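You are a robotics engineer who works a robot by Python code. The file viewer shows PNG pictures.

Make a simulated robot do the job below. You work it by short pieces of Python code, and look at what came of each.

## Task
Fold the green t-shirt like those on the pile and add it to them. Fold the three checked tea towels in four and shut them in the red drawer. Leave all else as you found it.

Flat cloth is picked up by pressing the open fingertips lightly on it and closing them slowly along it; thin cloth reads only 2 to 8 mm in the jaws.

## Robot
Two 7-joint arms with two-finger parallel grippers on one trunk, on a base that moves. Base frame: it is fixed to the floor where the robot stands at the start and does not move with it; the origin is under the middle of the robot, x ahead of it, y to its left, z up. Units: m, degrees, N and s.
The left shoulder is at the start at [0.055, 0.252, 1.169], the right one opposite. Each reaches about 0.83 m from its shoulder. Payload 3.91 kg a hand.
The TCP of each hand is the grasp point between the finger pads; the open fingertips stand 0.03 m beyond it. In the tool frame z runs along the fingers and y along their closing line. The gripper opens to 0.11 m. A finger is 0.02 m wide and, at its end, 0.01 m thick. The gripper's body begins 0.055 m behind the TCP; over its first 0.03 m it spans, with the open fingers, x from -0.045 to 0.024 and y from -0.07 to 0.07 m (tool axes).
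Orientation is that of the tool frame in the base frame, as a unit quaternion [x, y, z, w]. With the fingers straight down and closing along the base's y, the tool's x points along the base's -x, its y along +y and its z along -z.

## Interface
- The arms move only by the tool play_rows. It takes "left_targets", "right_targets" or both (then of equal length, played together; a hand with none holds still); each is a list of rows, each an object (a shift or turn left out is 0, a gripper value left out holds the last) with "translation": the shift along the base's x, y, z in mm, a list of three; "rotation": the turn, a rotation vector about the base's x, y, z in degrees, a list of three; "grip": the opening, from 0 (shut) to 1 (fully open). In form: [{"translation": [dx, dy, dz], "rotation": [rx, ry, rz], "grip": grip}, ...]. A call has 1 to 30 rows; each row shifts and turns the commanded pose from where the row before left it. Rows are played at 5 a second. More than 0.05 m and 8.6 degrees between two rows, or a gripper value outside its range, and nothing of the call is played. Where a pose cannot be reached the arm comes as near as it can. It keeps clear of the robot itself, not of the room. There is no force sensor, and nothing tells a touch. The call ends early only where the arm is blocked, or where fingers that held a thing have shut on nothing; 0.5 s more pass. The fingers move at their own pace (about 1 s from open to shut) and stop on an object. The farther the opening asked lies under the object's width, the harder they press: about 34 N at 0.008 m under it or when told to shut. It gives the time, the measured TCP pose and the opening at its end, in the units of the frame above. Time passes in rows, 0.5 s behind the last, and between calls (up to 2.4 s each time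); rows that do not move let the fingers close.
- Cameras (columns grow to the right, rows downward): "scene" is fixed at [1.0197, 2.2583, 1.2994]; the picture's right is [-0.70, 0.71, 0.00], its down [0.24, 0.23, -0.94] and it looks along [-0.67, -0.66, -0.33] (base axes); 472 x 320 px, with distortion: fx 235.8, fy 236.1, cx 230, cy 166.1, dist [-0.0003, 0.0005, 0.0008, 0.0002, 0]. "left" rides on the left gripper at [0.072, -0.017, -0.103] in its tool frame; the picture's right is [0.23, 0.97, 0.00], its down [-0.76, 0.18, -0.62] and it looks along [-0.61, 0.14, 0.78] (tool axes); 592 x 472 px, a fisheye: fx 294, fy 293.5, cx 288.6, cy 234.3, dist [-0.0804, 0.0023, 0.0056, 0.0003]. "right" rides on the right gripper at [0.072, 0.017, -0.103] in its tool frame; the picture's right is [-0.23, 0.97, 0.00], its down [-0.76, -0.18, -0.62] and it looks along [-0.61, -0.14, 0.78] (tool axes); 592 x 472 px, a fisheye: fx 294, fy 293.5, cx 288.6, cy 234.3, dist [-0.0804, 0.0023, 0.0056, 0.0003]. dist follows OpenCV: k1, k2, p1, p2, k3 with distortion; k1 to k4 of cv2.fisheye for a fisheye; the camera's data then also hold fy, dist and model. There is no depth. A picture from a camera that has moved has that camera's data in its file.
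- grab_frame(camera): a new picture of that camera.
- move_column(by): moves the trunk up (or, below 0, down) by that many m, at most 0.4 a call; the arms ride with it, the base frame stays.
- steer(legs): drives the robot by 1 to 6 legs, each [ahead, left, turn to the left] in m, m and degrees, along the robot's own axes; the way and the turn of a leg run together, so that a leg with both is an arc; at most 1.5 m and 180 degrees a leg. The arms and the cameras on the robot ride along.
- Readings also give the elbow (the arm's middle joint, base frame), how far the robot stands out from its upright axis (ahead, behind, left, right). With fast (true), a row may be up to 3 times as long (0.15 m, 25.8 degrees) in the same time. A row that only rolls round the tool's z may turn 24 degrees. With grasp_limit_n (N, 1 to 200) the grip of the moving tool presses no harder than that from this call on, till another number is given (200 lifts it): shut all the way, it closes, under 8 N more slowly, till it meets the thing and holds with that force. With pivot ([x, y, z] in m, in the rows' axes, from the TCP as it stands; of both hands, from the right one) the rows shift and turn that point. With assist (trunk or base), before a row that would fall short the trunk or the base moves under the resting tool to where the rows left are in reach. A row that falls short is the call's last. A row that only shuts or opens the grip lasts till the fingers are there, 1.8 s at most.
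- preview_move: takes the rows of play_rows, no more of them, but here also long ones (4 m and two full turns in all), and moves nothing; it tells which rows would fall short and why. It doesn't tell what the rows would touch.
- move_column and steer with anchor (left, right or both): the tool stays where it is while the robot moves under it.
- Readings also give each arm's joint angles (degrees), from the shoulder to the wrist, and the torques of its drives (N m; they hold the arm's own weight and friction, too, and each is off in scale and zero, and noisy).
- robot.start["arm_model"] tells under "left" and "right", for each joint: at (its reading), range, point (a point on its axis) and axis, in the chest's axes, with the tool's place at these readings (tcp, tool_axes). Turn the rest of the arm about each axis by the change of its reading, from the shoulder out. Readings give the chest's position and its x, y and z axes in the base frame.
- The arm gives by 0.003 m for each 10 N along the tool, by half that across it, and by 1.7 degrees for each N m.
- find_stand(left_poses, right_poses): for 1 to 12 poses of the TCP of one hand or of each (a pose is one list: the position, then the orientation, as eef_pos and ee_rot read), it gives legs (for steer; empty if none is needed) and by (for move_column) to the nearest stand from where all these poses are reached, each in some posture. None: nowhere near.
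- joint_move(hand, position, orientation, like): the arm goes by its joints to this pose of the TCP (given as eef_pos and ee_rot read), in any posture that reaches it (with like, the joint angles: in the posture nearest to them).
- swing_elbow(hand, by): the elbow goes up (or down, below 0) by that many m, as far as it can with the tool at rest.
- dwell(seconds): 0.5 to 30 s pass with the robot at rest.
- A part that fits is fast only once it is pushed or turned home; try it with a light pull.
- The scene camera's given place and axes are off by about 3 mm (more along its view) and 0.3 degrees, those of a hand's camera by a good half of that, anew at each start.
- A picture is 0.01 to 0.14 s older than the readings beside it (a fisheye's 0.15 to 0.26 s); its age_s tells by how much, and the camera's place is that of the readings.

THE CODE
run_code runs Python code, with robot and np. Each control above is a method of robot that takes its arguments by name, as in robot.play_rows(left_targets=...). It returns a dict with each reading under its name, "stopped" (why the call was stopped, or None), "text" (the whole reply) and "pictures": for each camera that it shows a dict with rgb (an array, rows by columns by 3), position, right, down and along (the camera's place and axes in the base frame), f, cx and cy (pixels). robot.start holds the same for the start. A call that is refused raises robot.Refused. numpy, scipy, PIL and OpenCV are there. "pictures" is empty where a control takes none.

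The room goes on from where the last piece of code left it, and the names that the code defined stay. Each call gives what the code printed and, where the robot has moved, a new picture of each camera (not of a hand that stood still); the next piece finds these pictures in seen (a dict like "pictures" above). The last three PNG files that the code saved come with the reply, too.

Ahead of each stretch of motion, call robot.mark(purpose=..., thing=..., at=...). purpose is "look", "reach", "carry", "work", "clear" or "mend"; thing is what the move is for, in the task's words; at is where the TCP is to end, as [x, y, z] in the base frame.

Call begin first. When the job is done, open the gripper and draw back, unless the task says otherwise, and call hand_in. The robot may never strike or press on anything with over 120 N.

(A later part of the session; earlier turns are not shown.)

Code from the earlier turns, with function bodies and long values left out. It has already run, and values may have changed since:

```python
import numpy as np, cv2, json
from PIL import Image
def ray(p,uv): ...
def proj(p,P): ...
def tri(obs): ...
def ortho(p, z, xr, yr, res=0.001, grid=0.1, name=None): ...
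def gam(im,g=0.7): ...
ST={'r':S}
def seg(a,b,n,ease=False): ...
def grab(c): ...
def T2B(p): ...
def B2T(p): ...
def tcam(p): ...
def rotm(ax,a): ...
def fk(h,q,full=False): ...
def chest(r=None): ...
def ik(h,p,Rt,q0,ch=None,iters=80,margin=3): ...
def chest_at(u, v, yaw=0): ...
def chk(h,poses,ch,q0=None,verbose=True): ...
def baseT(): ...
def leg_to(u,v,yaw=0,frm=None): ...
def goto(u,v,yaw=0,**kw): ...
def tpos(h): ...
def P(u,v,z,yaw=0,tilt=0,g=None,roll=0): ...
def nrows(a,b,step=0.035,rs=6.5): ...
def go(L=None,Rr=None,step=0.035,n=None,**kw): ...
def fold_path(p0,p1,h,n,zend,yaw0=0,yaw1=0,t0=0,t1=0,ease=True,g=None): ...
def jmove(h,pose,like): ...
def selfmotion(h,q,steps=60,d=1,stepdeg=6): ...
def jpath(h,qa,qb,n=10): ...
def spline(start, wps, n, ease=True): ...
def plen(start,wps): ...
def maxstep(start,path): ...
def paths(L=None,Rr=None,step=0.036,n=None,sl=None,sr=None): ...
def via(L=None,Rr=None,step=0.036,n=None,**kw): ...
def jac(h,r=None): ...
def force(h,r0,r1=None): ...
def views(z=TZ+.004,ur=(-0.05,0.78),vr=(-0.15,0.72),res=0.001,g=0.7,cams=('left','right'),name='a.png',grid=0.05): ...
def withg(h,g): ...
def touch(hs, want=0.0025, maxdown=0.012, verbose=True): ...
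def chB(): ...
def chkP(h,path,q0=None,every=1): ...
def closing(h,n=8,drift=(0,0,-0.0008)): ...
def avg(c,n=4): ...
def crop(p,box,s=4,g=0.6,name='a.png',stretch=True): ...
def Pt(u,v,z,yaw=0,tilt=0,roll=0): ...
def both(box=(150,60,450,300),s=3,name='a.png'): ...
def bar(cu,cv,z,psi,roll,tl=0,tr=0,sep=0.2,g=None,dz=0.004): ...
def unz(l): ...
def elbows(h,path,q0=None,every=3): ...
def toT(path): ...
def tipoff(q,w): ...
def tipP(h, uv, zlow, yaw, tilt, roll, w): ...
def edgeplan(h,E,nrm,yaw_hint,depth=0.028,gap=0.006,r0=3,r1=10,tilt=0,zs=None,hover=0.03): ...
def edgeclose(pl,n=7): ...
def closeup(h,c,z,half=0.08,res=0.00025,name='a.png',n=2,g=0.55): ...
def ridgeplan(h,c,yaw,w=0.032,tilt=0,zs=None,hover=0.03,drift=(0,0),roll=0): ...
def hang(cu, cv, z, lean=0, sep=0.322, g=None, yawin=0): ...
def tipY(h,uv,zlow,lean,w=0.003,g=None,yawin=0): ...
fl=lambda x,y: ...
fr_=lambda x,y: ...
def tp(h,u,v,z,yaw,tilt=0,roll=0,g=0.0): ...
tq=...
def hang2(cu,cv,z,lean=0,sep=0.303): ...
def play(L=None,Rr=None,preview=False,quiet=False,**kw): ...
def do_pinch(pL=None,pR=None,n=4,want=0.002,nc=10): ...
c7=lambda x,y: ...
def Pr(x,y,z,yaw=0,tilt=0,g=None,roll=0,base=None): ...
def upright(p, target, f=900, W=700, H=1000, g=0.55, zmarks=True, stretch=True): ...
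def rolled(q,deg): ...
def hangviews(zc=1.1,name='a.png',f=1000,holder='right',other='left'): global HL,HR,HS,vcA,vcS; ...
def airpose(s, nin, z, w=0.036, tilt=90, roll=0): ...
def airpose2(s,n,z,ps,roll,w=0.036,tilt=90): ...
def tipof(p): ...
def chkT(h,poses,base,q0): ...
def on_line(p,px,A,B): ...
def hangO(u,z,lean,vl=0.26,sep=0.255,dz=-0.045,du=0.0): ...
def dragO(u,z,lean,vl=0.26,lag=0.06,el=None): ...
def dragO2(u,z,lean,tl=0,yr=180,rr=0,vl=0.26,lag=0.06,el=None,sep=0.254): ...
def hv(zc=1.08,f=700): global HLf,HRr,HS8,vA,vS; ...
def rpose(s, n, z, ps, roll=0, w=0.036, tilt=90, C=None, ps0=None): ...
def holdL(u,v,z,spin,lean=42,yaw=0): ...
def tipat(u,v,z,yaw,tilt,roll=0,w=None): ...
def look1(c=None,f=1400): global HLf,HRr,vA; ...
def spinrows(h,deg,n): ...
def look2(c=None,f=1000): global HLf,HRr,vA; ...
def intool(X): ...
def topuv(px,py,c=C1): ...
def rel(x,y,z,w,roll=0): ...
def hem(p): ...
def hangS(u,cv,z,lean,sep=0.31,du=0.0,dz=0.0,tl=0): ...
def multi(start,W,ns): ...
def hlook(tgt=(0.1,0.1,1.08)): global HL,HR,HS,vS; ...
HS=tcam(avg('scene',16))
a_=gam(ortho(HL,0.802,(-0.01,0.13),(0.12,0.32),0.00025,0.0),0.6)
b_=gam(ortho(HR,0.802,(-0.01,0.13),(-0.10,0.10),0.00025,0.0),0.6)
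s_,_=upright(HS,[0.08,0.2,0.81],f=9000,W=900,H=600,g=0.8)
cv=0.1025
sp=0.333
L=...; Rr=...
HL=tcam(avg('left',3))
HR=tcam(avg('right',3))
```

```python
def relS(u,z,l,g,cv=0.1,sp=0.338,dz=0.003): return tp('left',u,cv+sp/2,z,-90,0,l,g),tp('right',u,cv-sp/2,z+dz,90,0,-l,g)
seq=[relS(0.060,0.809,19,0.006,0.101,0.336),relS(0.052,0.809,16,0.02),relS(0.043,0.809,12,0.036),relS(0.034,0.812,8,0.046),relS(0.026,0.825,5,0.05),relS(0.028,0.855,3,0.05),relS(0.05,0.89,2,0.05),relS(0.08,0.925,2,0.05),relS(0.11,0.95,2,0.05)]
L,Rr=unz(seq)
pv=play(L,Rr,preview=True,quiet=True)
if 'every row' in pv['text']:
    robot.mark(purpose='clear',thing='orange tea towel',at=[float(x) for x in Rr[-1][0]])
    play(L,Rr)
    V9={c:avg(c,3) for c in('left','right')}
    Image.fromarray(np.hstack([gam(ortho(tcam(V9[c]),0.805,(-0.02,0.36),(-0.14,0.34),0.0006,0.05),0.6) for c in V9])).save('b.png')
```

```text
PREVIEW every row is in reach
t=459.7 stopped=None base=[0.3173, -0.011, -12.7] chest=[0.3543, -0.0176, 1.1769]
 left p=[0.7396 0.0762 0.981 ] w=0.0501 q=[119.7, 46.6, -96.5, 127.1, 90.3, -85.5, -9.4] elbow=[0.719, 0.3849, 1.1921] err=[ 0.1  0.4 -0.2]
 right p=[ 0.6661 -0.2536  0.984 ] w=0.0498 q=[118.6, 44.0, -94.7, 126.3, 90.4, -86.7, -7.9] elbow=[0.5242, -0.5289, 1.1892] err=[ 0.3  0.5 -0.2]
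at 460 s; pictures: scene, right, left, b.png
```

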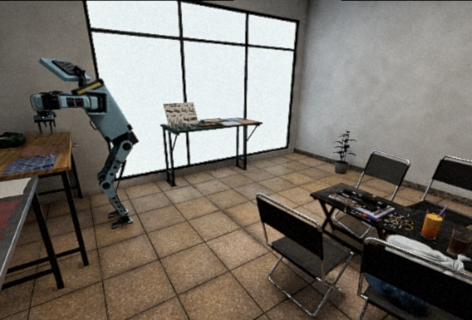

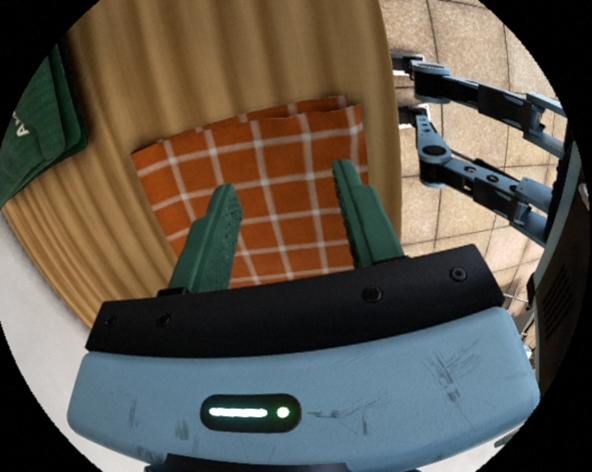

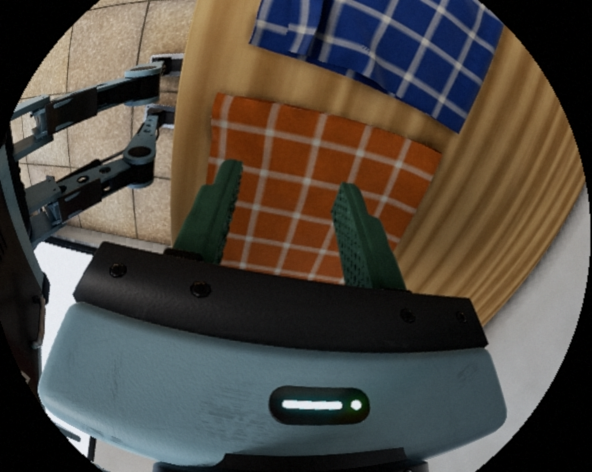

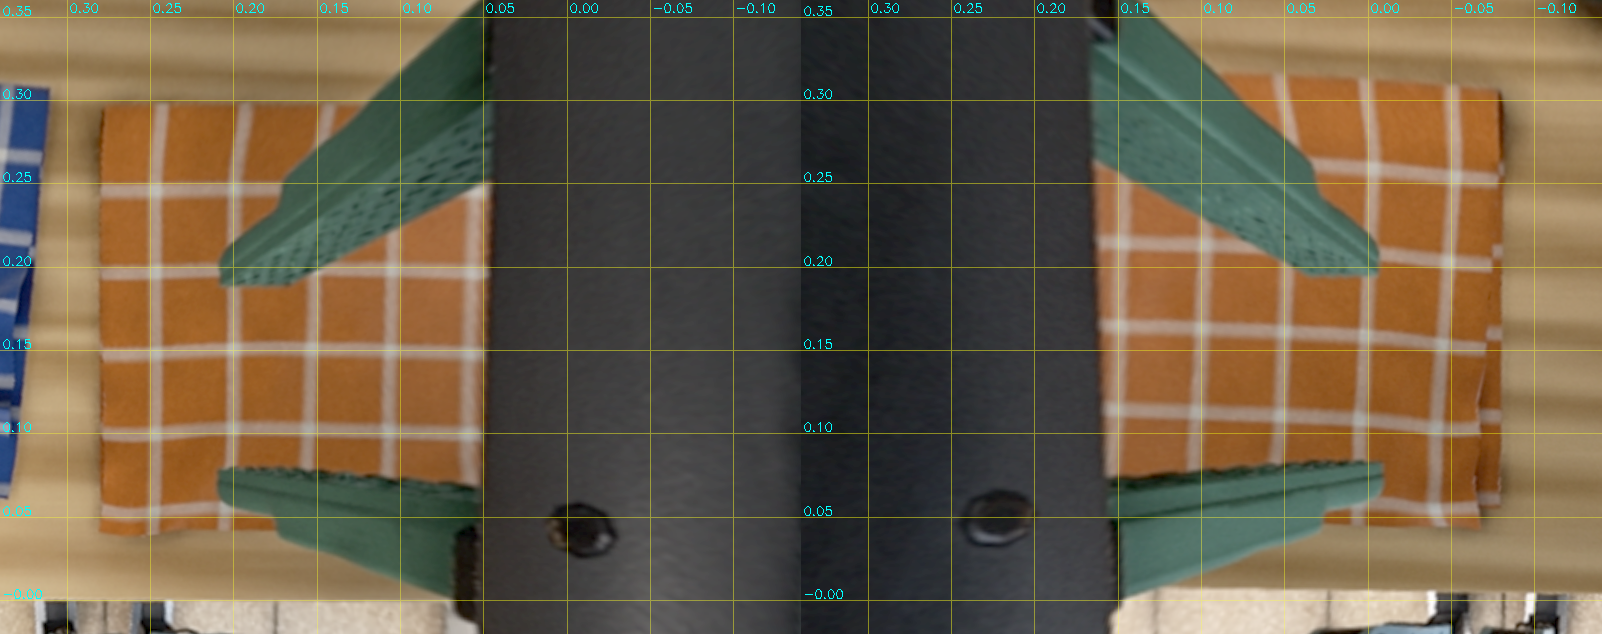

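```python
base=(-0.135,-0.08,0)
qR=ST['r']['right_joint angles']
W=[tp('right',0.30,-0.33,1.0,45,8,0,0.055),tp('right',0.47,-0.53,1.0,0,22,0,0.06),tp('right',0.5,-0.55,0.84,0,22,0,0.06),tp('right',0.42,-0.62,0.82,0,15,0,0.06),tp('right',0.58,-0.5,0.82,0,30,0,0.06),tp('right',0.42,-0.45,1.25,0,35,0,0.0),tp('right',0.40,-0.3,1.40,0,48,0,0.0)]
chkT('right',W,base,qR)
print(ST['r']['stands out'] if 'stands out' in ST['r'] else None)
```

```text
right [ 0.297 -0.333  1.031] [122.  61. -91. 122.  95. -86.  17.] e=0.0mm 0.0deg elbow [ 0.11 -0.61  1.2 ]
right [ 0.459 -0.53   1.032] [119.  64. -91.  86.  84. -74.  23.] e=0.0mm 0.0deg elbow [ 0.09 -0.62  1.19]
right [ 0.489 -0.55   0.872] [103.  57. -96.  71.  83. -53.  17.] e=0.2mm 0.0deg elbow [ 0.12 -0.59  1.13]
right [ 0.412 -0.62   0.852] [101.  68. -97.  75.  88. -56.   8.] e=0.0mm 0.0deg elbow [ 0.07 -0.63  1.13]
right [ 0.565 -0.5    0.851] [100.  43. -95.  55.  81. -44.  18.] e=0.0mm 0.0deg elbow [ 0.18 -0.54  1.11]
right [ 0.403 -0.45   1.28 ] [144.  60. -83.  96.  88. -93.  36.] e=0.2mm 0.0deg elbow [ 0.08 -0.6   1.27]
right [ 0.378 -0.3    1.428] [156.  38. -78.  89.  86. -98.  50.] e=0.1mm 0.0deg elbow [ 0.12 -0.51  1.36]
[0.45, 0.28, 0.54, 0.53]
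at 460 s; pictures: none, as the robot has not moved
```

```python
Wv=tp('right',0.49,-0.53,0.99,0,22,0,0.06)
robot.mark(purpose='reach',thing='purple tea towel',at=[float(x) for x in T2B([0.48,-0.55,0.87])])
goto(-0.135,-0.03,0)
W=[tp('right',0.37,-0.37,0.99,42,12,0,0.055),Wv]
a,b=paths(None,W,step=0.04); elbows('right',b,every=3)
pv=play(None,b,preview=True,quiet=True)
if 'every row' in pv['text']:
    play(None,b[:7],quiet=True); Pm=tcam(grab('right'))
    play(None,b[7:])
    PR=tcam(avg('right',6))
    Image.fromarray(np.hstack([gam(ortho(c,0.83,(0.30,0.72),(-0.74,-0.36),0.0005,0.05),0.5) for c in (Pm,PR)])).save('a.png')
```

```text
t=461.8 stopped=None base=[0.4388, -0.1629, -12.0] chest=[0.4737, -0.1716, 1.1771]
 left p=[ 0.8584 -0.0748  0.9812] w=0.0501 q=[119.7, 46.5, -96.5, 127.1, 90.2, -85.5, -9.4] elbow=[0.835, 0.234, 1.192] err=[0. 0. 0.]
 right p=[ 0.7877 -0.4053  0.9836] w=0.0498 q=[118.5, 44.0, -94.7, 126.3, 90.2, -86.7, -7.8] elbow=[0.6469, -0.6811, 1.1891] err=[0. 0. 0.]
baseT [-0.1325 -0.0295  0.6   ]
right 1 [ 0.268 -0.205  0.988] [119.  47. -94. 126.  91. -86.  -7.] 0.0mm elbow [ 0.173 -0.503  1.19 ]
right 4 [ 0.305 -0.274  1.008] [120.  58. -92. 121.  93. -85.  -6.] 0.0mm elbow [ 0.125 -0.548  1.19 ]
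right 7 [ 0.358 -0.362  1.021] [120.  66. -91. 109.  94. -82.  -2.] 0.0mm elbow [ 0.085 -0.574  1.186]
right 10 [ 0.417 -0.449  1.022] [119.  68. -91.  94.  90. -77.   5.] 0.0mm elbow [ 0.078 -0.579  1.183]
right 13 [ 0.467 -0.516  1.022] [118.  65. -91.  79.  87. -72.  11.] 0.0mm elbow [ 0.095 -0.569  1.182]
right 14 [ 0.479 -0.53   1.022] [118.  63. -91.  75.  86. -71.  13.] 0.0mm elbow [ 0.101 -0.565  1.181]
PREVIEW every row is in reach
t=465.5 stopped=None base=[0.439, -0.1632, -12.0] chest=[0.4735, -0.1714, 1.177]
 left p=[ 0.8583 -0.0747  0.9813] w=0.0501 q=[119.7, 46.5, -96.5, 127.1, 90.2, -85.5, -9.4] elbow=[0.835, 0.234, 1.1921] err=[-0.1  0.1  0.1]
 right p=[ 0.9255 -0.7848  1.0219] w=0.0588 q=[116.7, 63.4, -89.6, 75.1, 85.9, -71.9, 12.7] elbow=[0.5489, -0.737, 1.1791] err=[-0.6 -0.1  0.3]
at 465 s; pictures: scene, right, left, a.png
```

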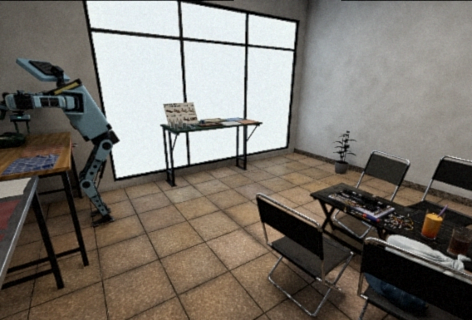

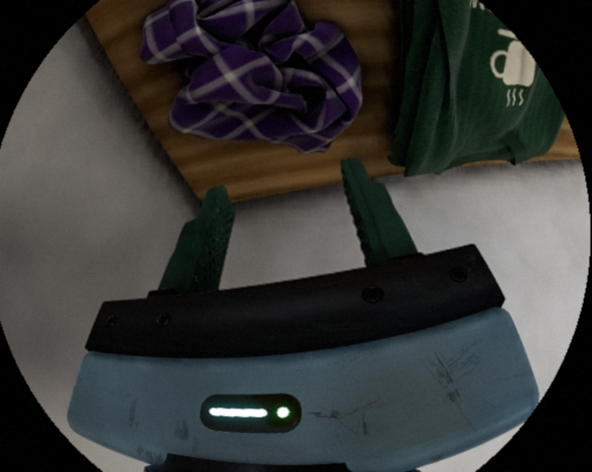

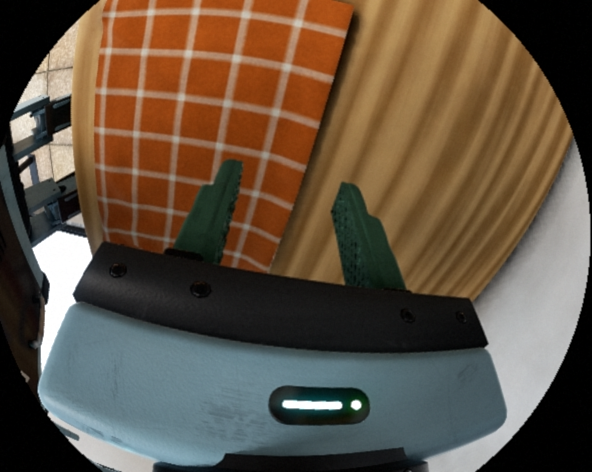

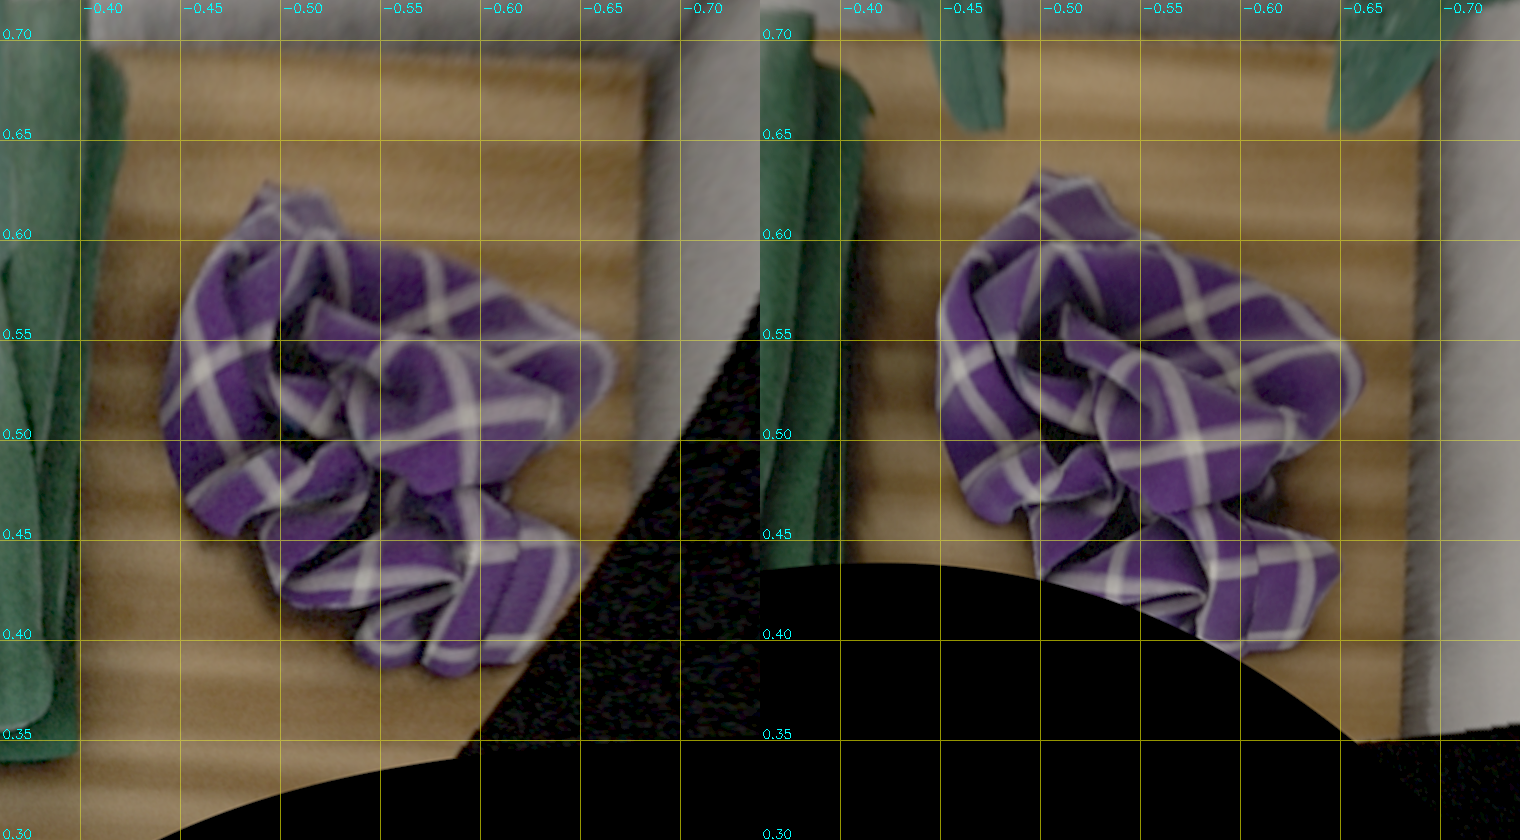

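```python
PR=tcam(avg('right',24))
def enh(im,g=0.6,lo=1,hi=99.5):
    im=im.astype(float); a,b=np.percentile(im,lo),np.percentile(im,hi); return (np.clip((im-a)/(b-a),0,1)**g*255).astype(np.uint8)
Image.fromarray(enh(ortho(PR,0.83,(0.38,0.66),(-0.68,-0.43),0.00025,0))).save('a.png')
Image.fromarray(enh(ortho(Pm,0.83,(0.38,0.66),(-0.68,-0.43),0.00025,0))).save('b.png')
print(PR['position'],Pm['position'])
```

```text
[ 0.3721 -0.5132  1.0905] [ 0.2804 -0.4149  1.1086]
at 465 s; pictures: a.png, b.png
```

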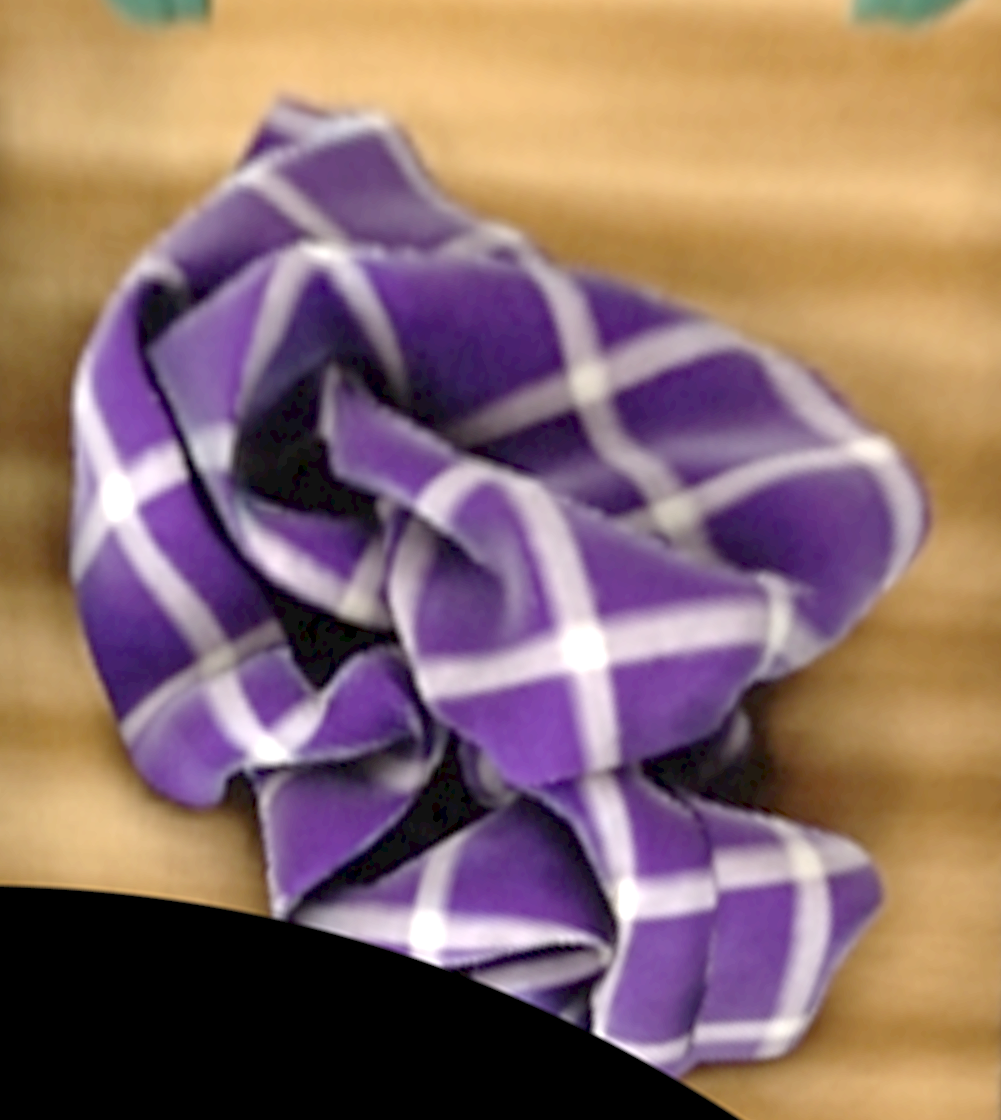

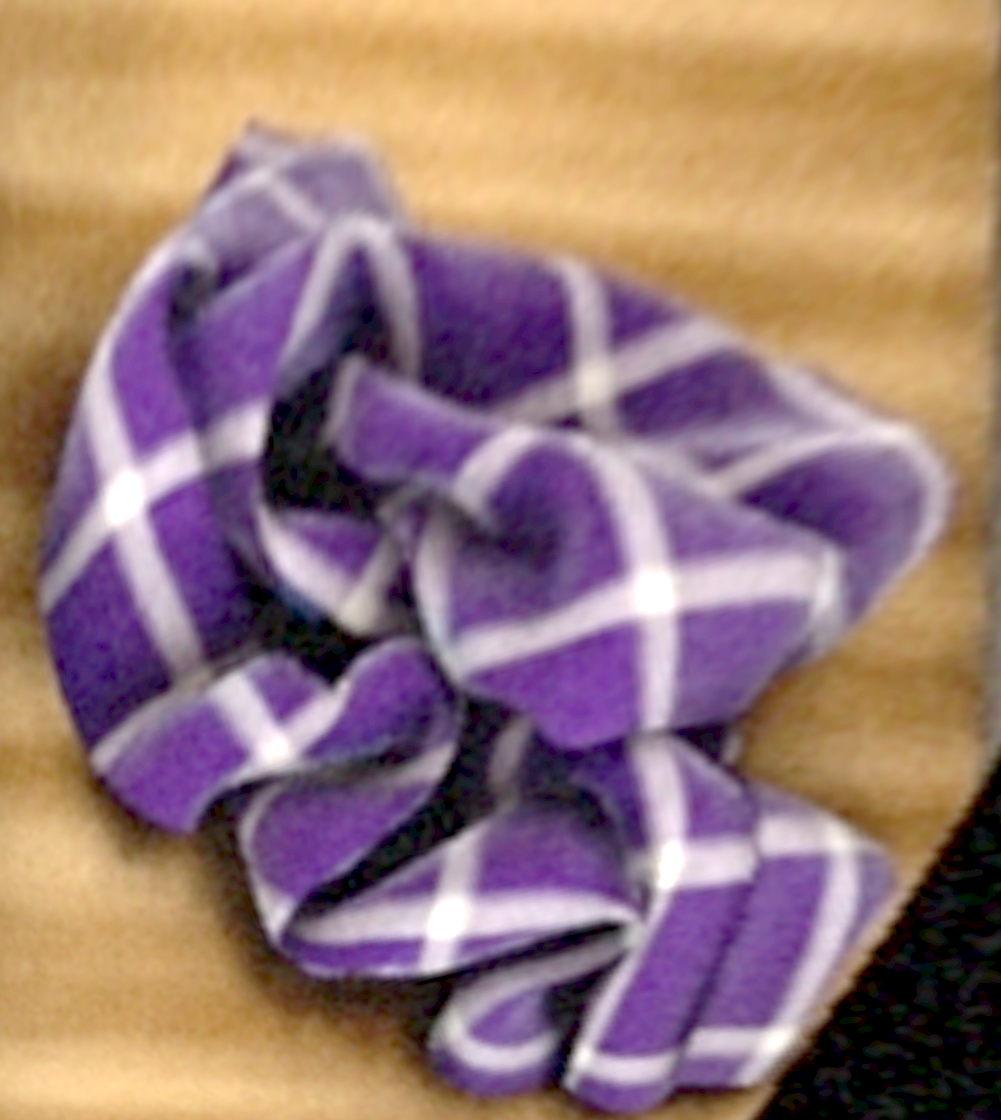

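```python
def ouv(p,px,z=0.83,ur=0.66,vr=-0.43,res=0.00025): return proj(p,[ur-px[1]*res,vr-px[0]*res,z])[0]
for nm,a_,b_ in [('top',(583,650),(652,593)),('flap',(333,368),(350,360)),('left',(116,497),(125,495)),('near',(628,897),(670,862)),('far',(588,383),(595,385)),('r',(775,615),(825,585)),('l',(425,685),(455,655))]:
    X,e=tri([(PR,ouv(PR,a_)),(Pm,ouv(Pm,b_))]); print(nm,X.round(3),np.round(e,4))
```

```text
top [ 0.477 -0.566  0.872] [0.0003 0.0003]
flap [ 0.56  -0.514  0.84 ] [0.0004 0.0004]
left [ 0.532 -0.46   0.835] [0.0004 0.0004]
near [ 0.429 -0.58   0.856] [0.0004 0.0004]
far [ 0.562 -0.577  0.833] [0.0007 0.0007]
r [ 0.49  -0.612  0.859] [0.0013 0.0013]
l [ 0.48  -0.534  0.851] [0.0004 0.0004]
at 465 s; pictures: none, as the robot has not moved
```

```python
W=[tp('right',0.483,-0.569,0.90,0,16,0,0.068),tp('right',0.483,-0.570,0.840,0,15,0,0.068)]
a,b=paths(None,W,step=0.03); elbows('right',b,every=3)
pv=play(None,b,preview=True,quiet=True)
if 'every row' in pv['text']:
    play(None,b,quiet=True)
    play(None,closing('right',7,(0,0,0.0)))
    crop(avg('right',3),(150,60,450,300),3,name='a.png',g=0.5)
```

```text
right 1 [ 0.477 -0.542  1.005] [115.  63. -90.  73.  87. -71.  10.] 0.0mm elbow [ 0.102 -0.564  1.174]
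right 4 [ 0.475 -0.569  0.919] [107.  60. -92.  62.  90. -66.   3.] 0.0mm elbow [ 0.118 -0.553  1.146]
right 6 [ 0.475 -0.57   0.872] [102.  57. -93.  57.  91. -61.   1.] 0.0mm elbow [ 0.127 -0.544  1.127]
PREVIEW every row is in reach
t=469.8 stopped=None base=[0.439, -0.1632, -12.0] chest=[0.4733, -0.1714, 1.1775]
 left p=[ 0.8582 -0.0747  0.9813] w=0.0501 q=[119.6, 46.5, -96.6, 127.1, 90.1, -85.4, -9.4] elbow=[0.835, 0.234, 1.1929] err=[-0.2  0.1  0.1]
 right p=[ 0.9138 -0.8226  0.8718] w=0.0045 q=[102.8, 57.2, -94.3, 57.9, 91.7, -60.5, 1.1] elbow=[0.5789, -0.722, 1.129] err=[-0.1  0.3  0.2]
at 470 s; pictures: scene, right, a.png
```

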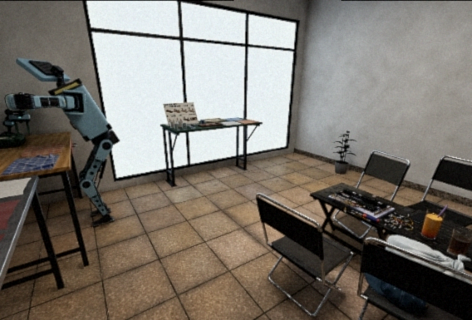

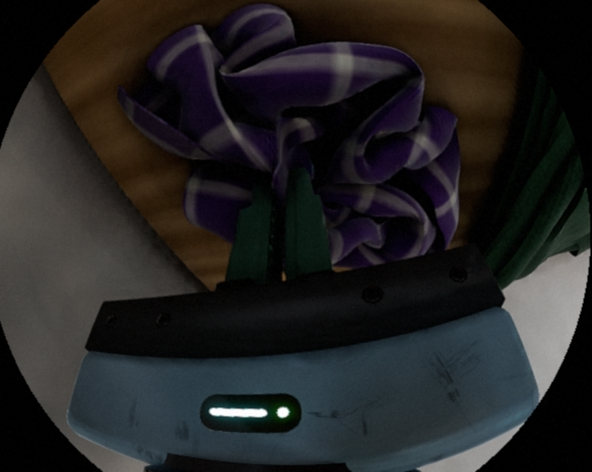

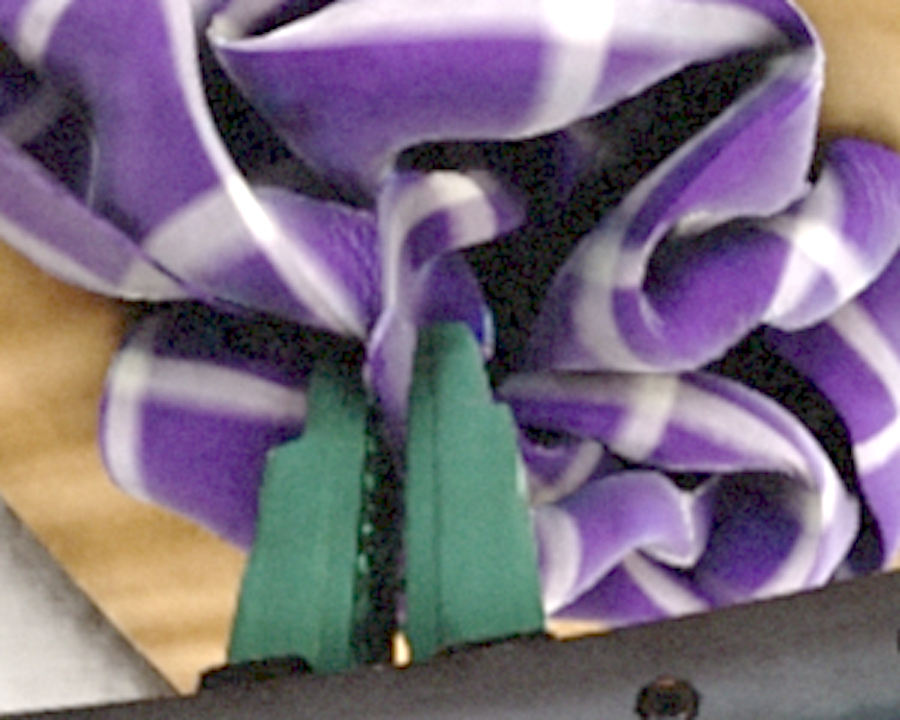

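```python
W=[tq('right',0.475,-0.56,1.02,0,20),tq('right',0.45,-0.54,1.18,0,30),tq('right',0.43,-0.52,1.31,0,40)]
a,b=paths(None,W,step=0.036); elbows('right',b,every=4)
pv=play(None,b,preview=True,quiet=True)
if 'every row' in pv['text']:
    robot.mark(purpose='carry',thing='purple tea towel',at=[float(x) for x in T2B([0.5,0.08,0.93])])
    play(None,b)
    HS=tcam(avg('scene',10)); s_,vS=upright(HS,[0.43,-0.52,1.08],f=3400,W=450,H=800); 
    Image.fromarray(np.hstack([s_,cv2.resize(gam(avg('right',2)['rgb'],0.6),None,fx=800/472,fy=800/472)[:800]])).save('a.png')
```

```text
right 1 [ 0.475 -0.57   0.892] [105.  58. -94.  60.  91. -62.   2.] 0.0mm elbow [ 0.122 -0.549  1.138]
right 5 [ 0.467 -0.562  1.026] [118.  64. -91.  70.  89. -75.   7.] 0.0mm elbow [ 0.096 -0.568  1.184]
right 9 [ 0.439 -0.543  1.189] [134.  67. -85.  79.  87. -87.  12.] 0.0mm elbow [ 0.07  -0.577  1.226]
right 13 [ 0.414 -0.523  1.32 ] [145.  64. -80.  78.  86. -94.  14.] 0.0mm elbow [ 0.069 -0.568  1.265]
right 14 [ 0.411 -0.52   1.339] [147.  63. -79.  77.  86. -95.  14.] 0.0mm elbow [ 0.07  -0.565  1.272]
PREVIEW every row is in reach
t=473.6 stopped=None base=[0.439, -0.1632, -12.0] chest=[0.4738, -0.1715, 1.1769]
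 left p=[ 0.8584 -0.0748  0.9812] w=0.0501 q=[119.7, 46.5, -96.5, 127.1, 90.2, -85.5, -9.4] elbow=[0.835, 0.2341, 1.1921] err=[0. 0. 0.]
 right p=[ 0.8608 -0.76    1.3392] w=0.0045 q=[145.9, 63.1, -76.9, 77.5, 84.7, -95.4, 14.0] elbow=[0.5211, -0.73, 1.269] err=[-1.1  0.1 -0.2]
at 474 s; pictures: scene, right, a.png
```

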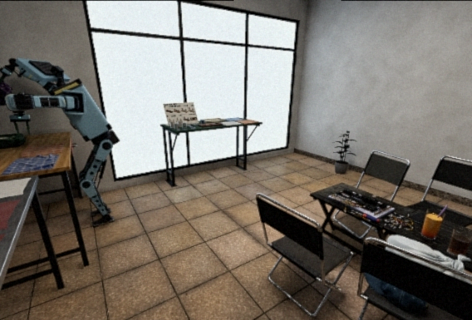

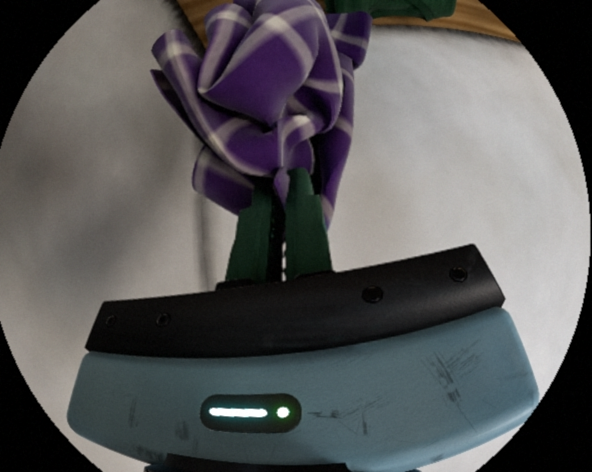

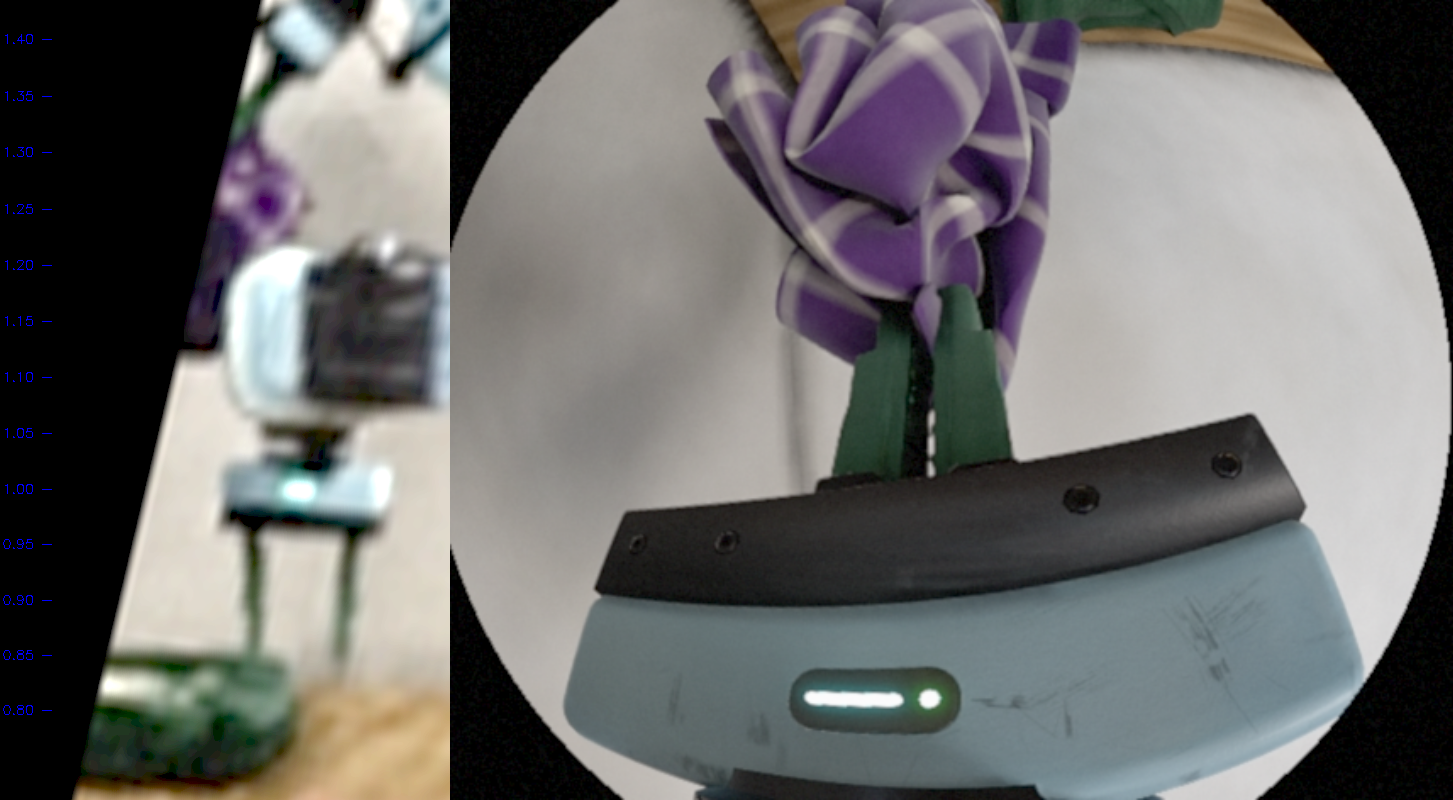

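```python
Rw=[tq('right',0.47,-0.33,1.30,8,42),tq('right',0.51,-0.08,1.22,18,42),tq('right',0.53,0.03,1.08,24,40)]
Lw=[tp('left',0.25,0.25,1.0,-70,10,0,0.05),tp('left',0.25,0.33,1.03,-55,35,0,0.05)]
a,b=paths(Lw,Rw,step=0.04); elbows('right',b,every=4); elbows('left',a,every=6)
pv=play(a,b,preview=True,quiet=True)
if 'every row' in pv['text']:
    play(a,b)
    HL=tcam(avg('left',4)); HR=tcam(avg('right',3))
    l_,vA=upright(HL,[0.53,0.03,0.96],f=900,W=700,H=800)
    Image.fromarray(np.hstack([l_,cv2.resize(gam(HR['rgb'],0.6),None,fx=800/472,fy=800/472)[:800]])).save('a.png')
```

```text
right 1 [ 0.416 -0.498  1.339] [145.  62. -77.  79.  85. -95.  16.] 0.0mm elbow [ 0.078 -0.56   1.271]
right 5 [ 0.444 -0.364  1.332] [143.  52. -77.  86.  86. -90.  29.] 0.0mm elbow [ 0.122 -0.525  1.286]
right 9 [ 0.474 -0.186  1.295] [139.  33. -80.  86.  82. -84.  41.] 0.0mm elbow [ 0.188 -0.439  1.299]
right 13 [ 0.499 -0.045  1.214] [132.  17. -84.  79.  76. -75.  46.] 0.0mm elbow [ 0.234 -0.347  1.274]
right 17 [0.512 0.022 1.109] [123.   8. -89.  74.  70. -66.  48.] 0.0mm elbow [ 0.253 -0.297  1.224]
left 1 [0.257 0.158 0.986] [120.  49. -96. 128.  91. -85. -10.] 0.2mm elbow [0.159 0.455 1.193]
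left 7 [0.249 0.247 1.028] [123.  70. -92. 130.  99. -85. -12.] 0.0mm elbow [0.059 0.525 1.193]
left 13 [0.242 0.321 1.055] [124.  91. -89. 129. 106. -74. -23.] 0.2mm elbow [-0.061  0.555  1.173]
left 17 [0.24  0.344 1.06 ] [124.  99. -90. 128. 111. -68. -28.] 0.1mm elbow [-0.101  0.555  1.166]
PREVIEW every row is in reach
t=478.7 stopped=None base=[0.439, -0.1632, -12.0] chest=[0.4738, -0.1716, 1.1766]
 left p=[0.8835 0.1197 1.0606] w=0.0501 q=[121.0, 98.5, -87.1, 128.0, 110.6, -67.2, -27.2] elbow=[0.5961, 0.4009, 1.167] err=[-0.4 -0.7  0.3]
 right p=[ 1.0785 -0.2528  1.1094] w=0.0042 q=[123.8, 8.2, -90.0, 74.5, 70.2, -65.3, 48.4] elbow=[0.755, -0.5091, 1.2271] err=[-0.9  0.3 -0. ]
at 479 s; pictures: scene, right, left, a.png
```

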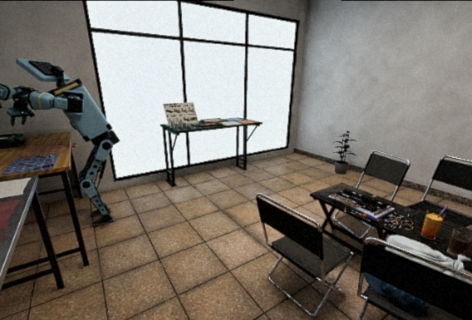

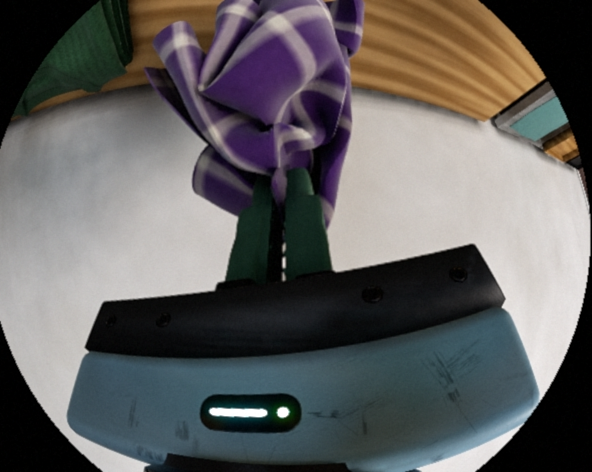

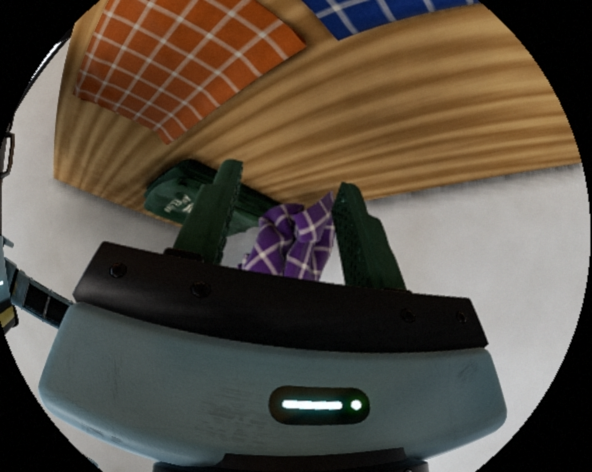

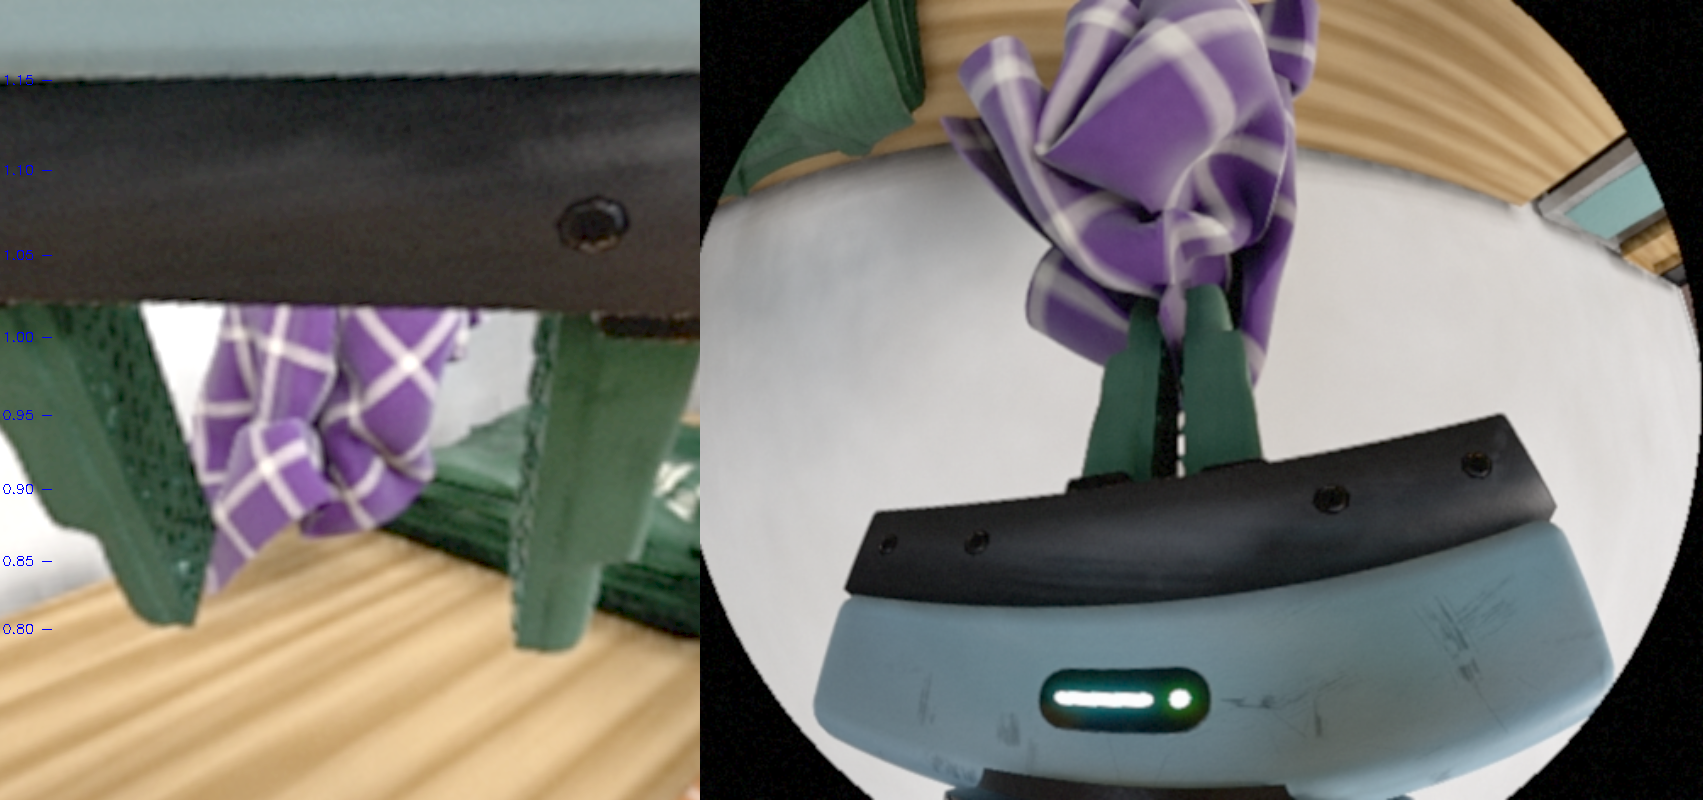

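```python
Rw=[tq('right',0.52,0.05,1.03,24,36),tq('right',0.485,0.065,0.94,24,28),tq('right',0.445,0.07,0.868,24,20)]
a,b=paths(None,Rw,step=0.028); 
last=b[-1]; op=[(last[0],last[1],0.025/0.11),(last[0],last[1],0.05/0.11)]
up=seg(op[-1],tp('right',0.45,0.04,0.99,20,12,0,0.05),4)
pv=play(None,b+op+up,preview=True,quiet=True)
if 'every row' in pv['text']:
    play(None,b,quiet=True)
    robot.mark(purpose='clear',thing='purple tea towel',at=[float(x) for x in up[-1][0]])
    play(None,op+up)
    V10={c:avg(c,3) for c in('left','right')}
    Image.fromarray(np.hstack([enh(ortho(tcam(V10[c]),0.815,(0.25,0.74),(-0.16,0.30),0.0006,0.05)) for c in V10])).save('a.png')
```

```text
PREVIEW every row is in reach
t=485.2 stopped=None base=[0.439, -0.1632, -12.0] chest=[0.4735, -0.1714, 1.1773]
 left p=[0.8834 0.1198 1.0604] w=0.0501 q=[120.9, 98.4, -87.3, 128.0, 110.5, -67.1, -27.2] elbow=[0.596, 0.401, 1.168] err=[-0.5 -0.6  0.1]
 right p=[ 1.0153 -0.2232  1.0217] w=0.0504 q=[117.9, -0.9, -89.8, 64.7, 85.3, -83.5, 46.5] elbow=[0.769, -0.4569, 1.1949] err=[-0.9 -0.3  0.3]
at 485 s; pictures: scene, right, a.png
```

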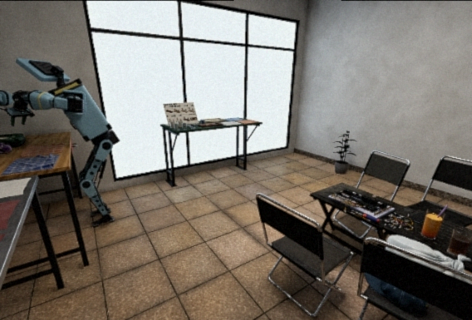

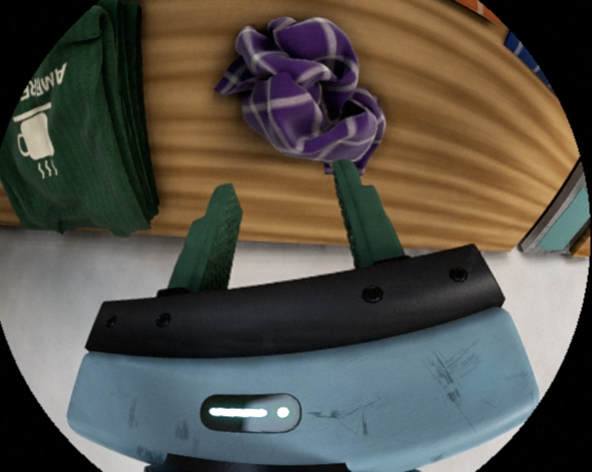

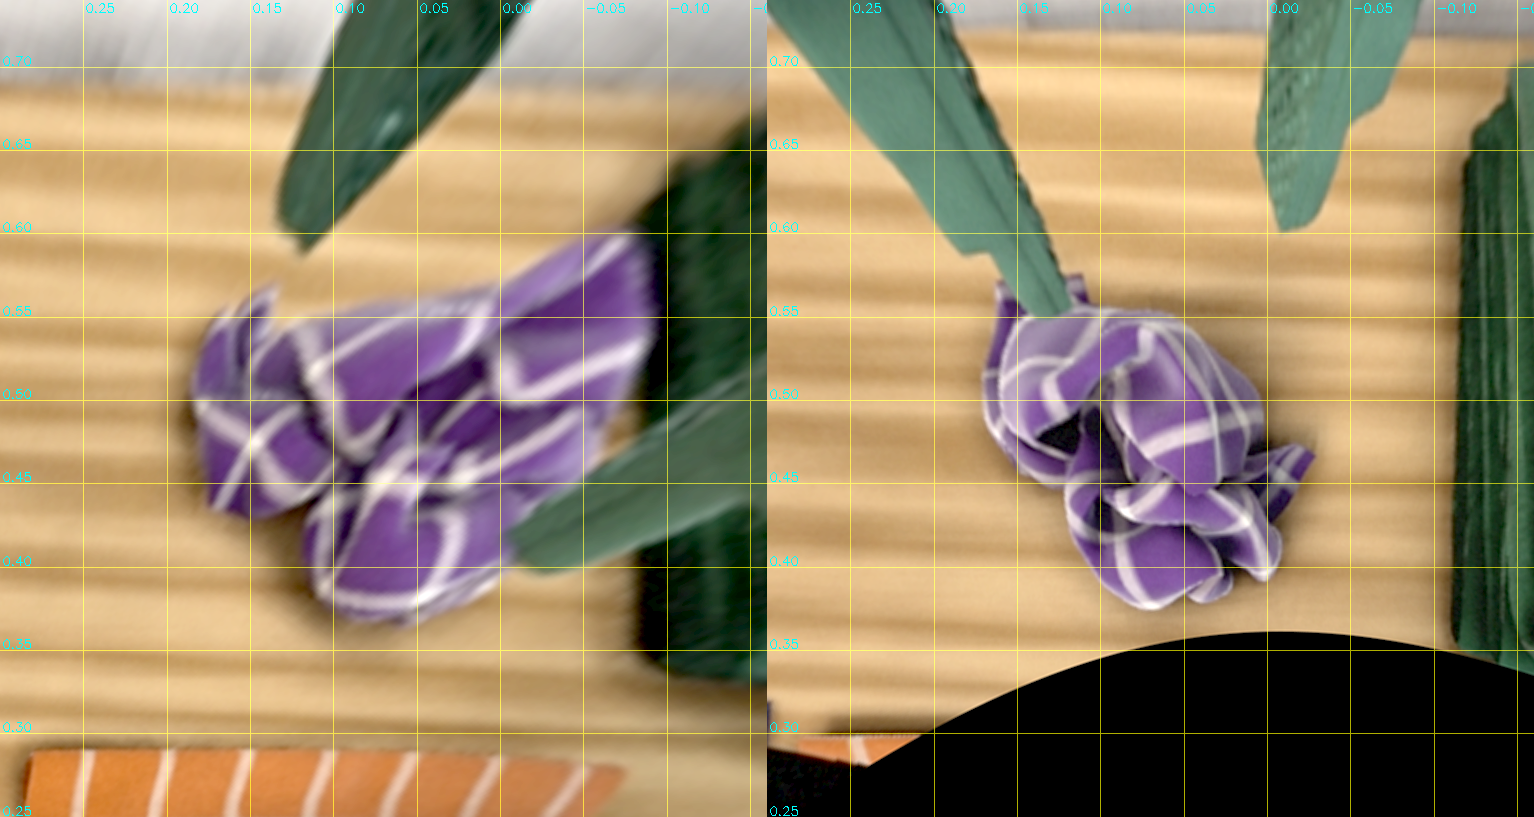

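```python
cands={}
for nm in ['V1','V2','V3','V4','V5','V6','V7','V8']:
    V=globals().get(nm)
    if isinstance(V,dict):
        for c in V:
            if isinstance(V[c],dict) and 'rgb' in V[c]: cands[nm+c]=tcam(V[c])
ims=[];names=[]
for k,p in cands.items():
    uv=proj(p,[-0.04,-0.39,0.70])[0]
    if 10<uv[0]<582 and 5<uv[1]<300 and np.hypot(uv[0]-288,uv[1]-234)<290:
        print(k,np.round(p['position'],2),uv.round())
        im,vc=upright(p,[-0.04,-0.39,0.70],f=900*np.linalg.norm(np.array(p['position'])-[-0.04,-0.39,0.70])/0.7,W=640,H=420,zmarks=False); ims.append(im);names.append((k,vc))
while len(ims)%2: ims.append(np.zeros_like(ims[0]))
Image.fromarray(np.vstack([np.hstack(ims[i:i+2]) for i in range(0,len(ims),2)])).save('a.png')
```

```text
V1right [-0.23 -0.17  1.26] [153.  37.]
V3right [ 0.03 -0.15  1.07] [96. 43.]
V6left [ 0.11 -0.09  1.14] [102.  40.]
V6right [ 0.03 -0.36  1.14] [266.  28.]
at 485 s; pictures: a.png
```

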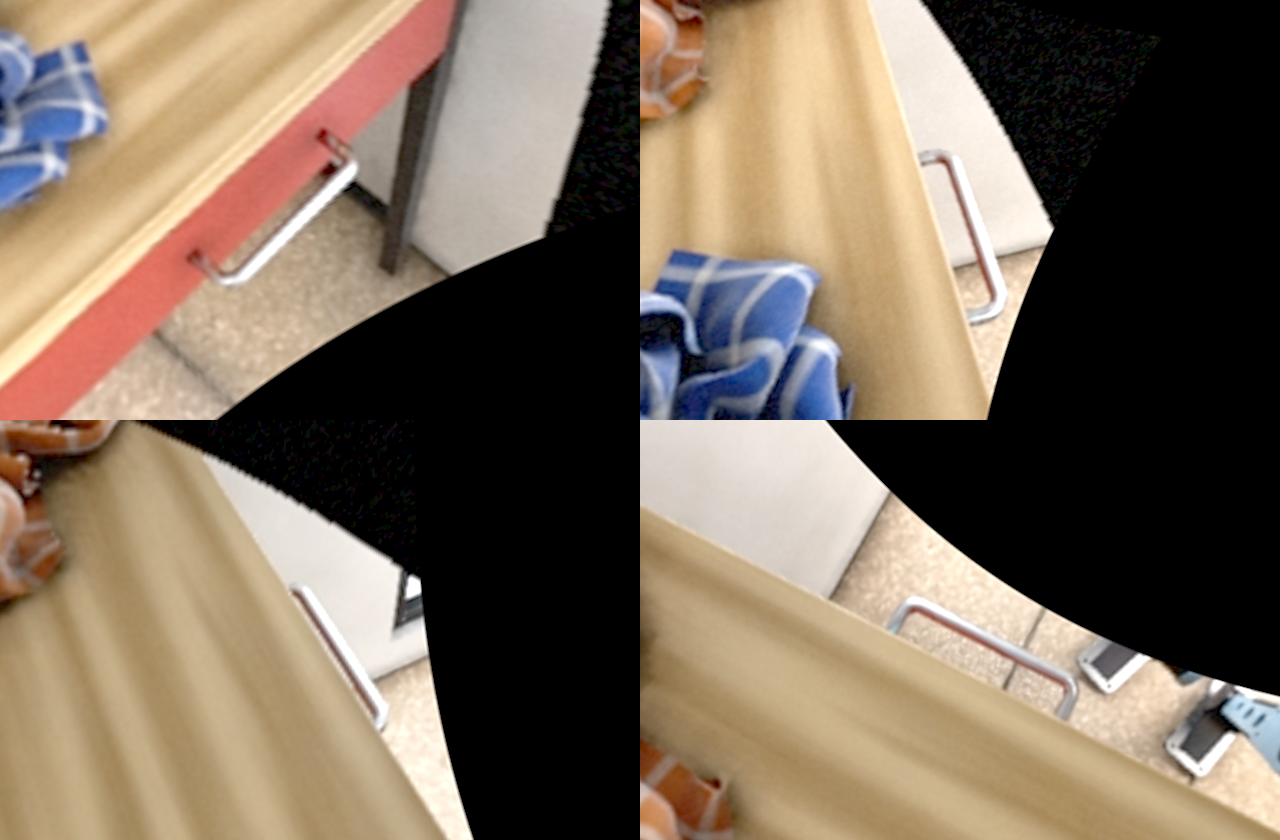

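```python
vs=[v for k,v in names]
Xl,e=tri([(vs[0],(232,279)),(vs[1],(997-640,308)),(vs[2],(381,720-420)),(vs[3],(1072-640,683-420))]); print('left bend',Xl.round(4),np.round(e,4))
Xr,e=tri([(vs[0],(351,167)),(vs[1],(948-640,157)),(vs[2],(299,591-420)),(vs[3],(912-640,604-420))]); print('right bend',Xr.round(4),np.round(e,4))
for nm,px in (('foot l',(196,257)),('foot r',(323,135))):
    dd=ray(vs[0],px)[0];o=vs[0]['position']; print(nm,(o+dd*((Xl[2]+Xr[2])/2-o[2])/dd[2]).round(4))
for nm,px in (('front bottom',(165,325)),('front bottom r',(443,52)),('front top',(165,262)),('front top r',(430,0))):
    dd=ray(vs[0],px)[0];o=vs[0]['position']; print(nm,[(o+dd*(u-o[0])/dd[0]).round(3) for u in (-0.01,0.0,0.01)])
```

```text
left bend [-0.0373 -0.2965  0.7153] [0.0039 0.0011 0.0042 0.0018]
right bend [-0.0398 -0.4287  0.7139] [0.0018 0.004  0.005  0.0018]
foot l [-0.0024 -0.2948  0.7146]
foot r [-0.0023 -0.4361  0.7146]
front bottom [array([-0.01 , -0.248,  0.679]), array([ 0.   , -0.251,  0.653]), array([ 0.01 , -0.255,  0.626])]
front bottom r [array([-0.01 , -0.59 ,  0.679]), array([-0.   , -0.609,  0.653]), array([ 0.01 , -0.628,  0.626])]
front top [array([-0.01 , -0.268,  0.764]), array([ 0.   , -0.272,  0.741]), array([ 0.01 , -0.276,  0.719])]
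front top r [array([-0.01 , -0.552,  0.779]), array([ 0.   , -0.569,  0.758]), array([ 0.01 , -0.586,  0.736])]
at 485 s; pictures: none, as the robot has not moved
```

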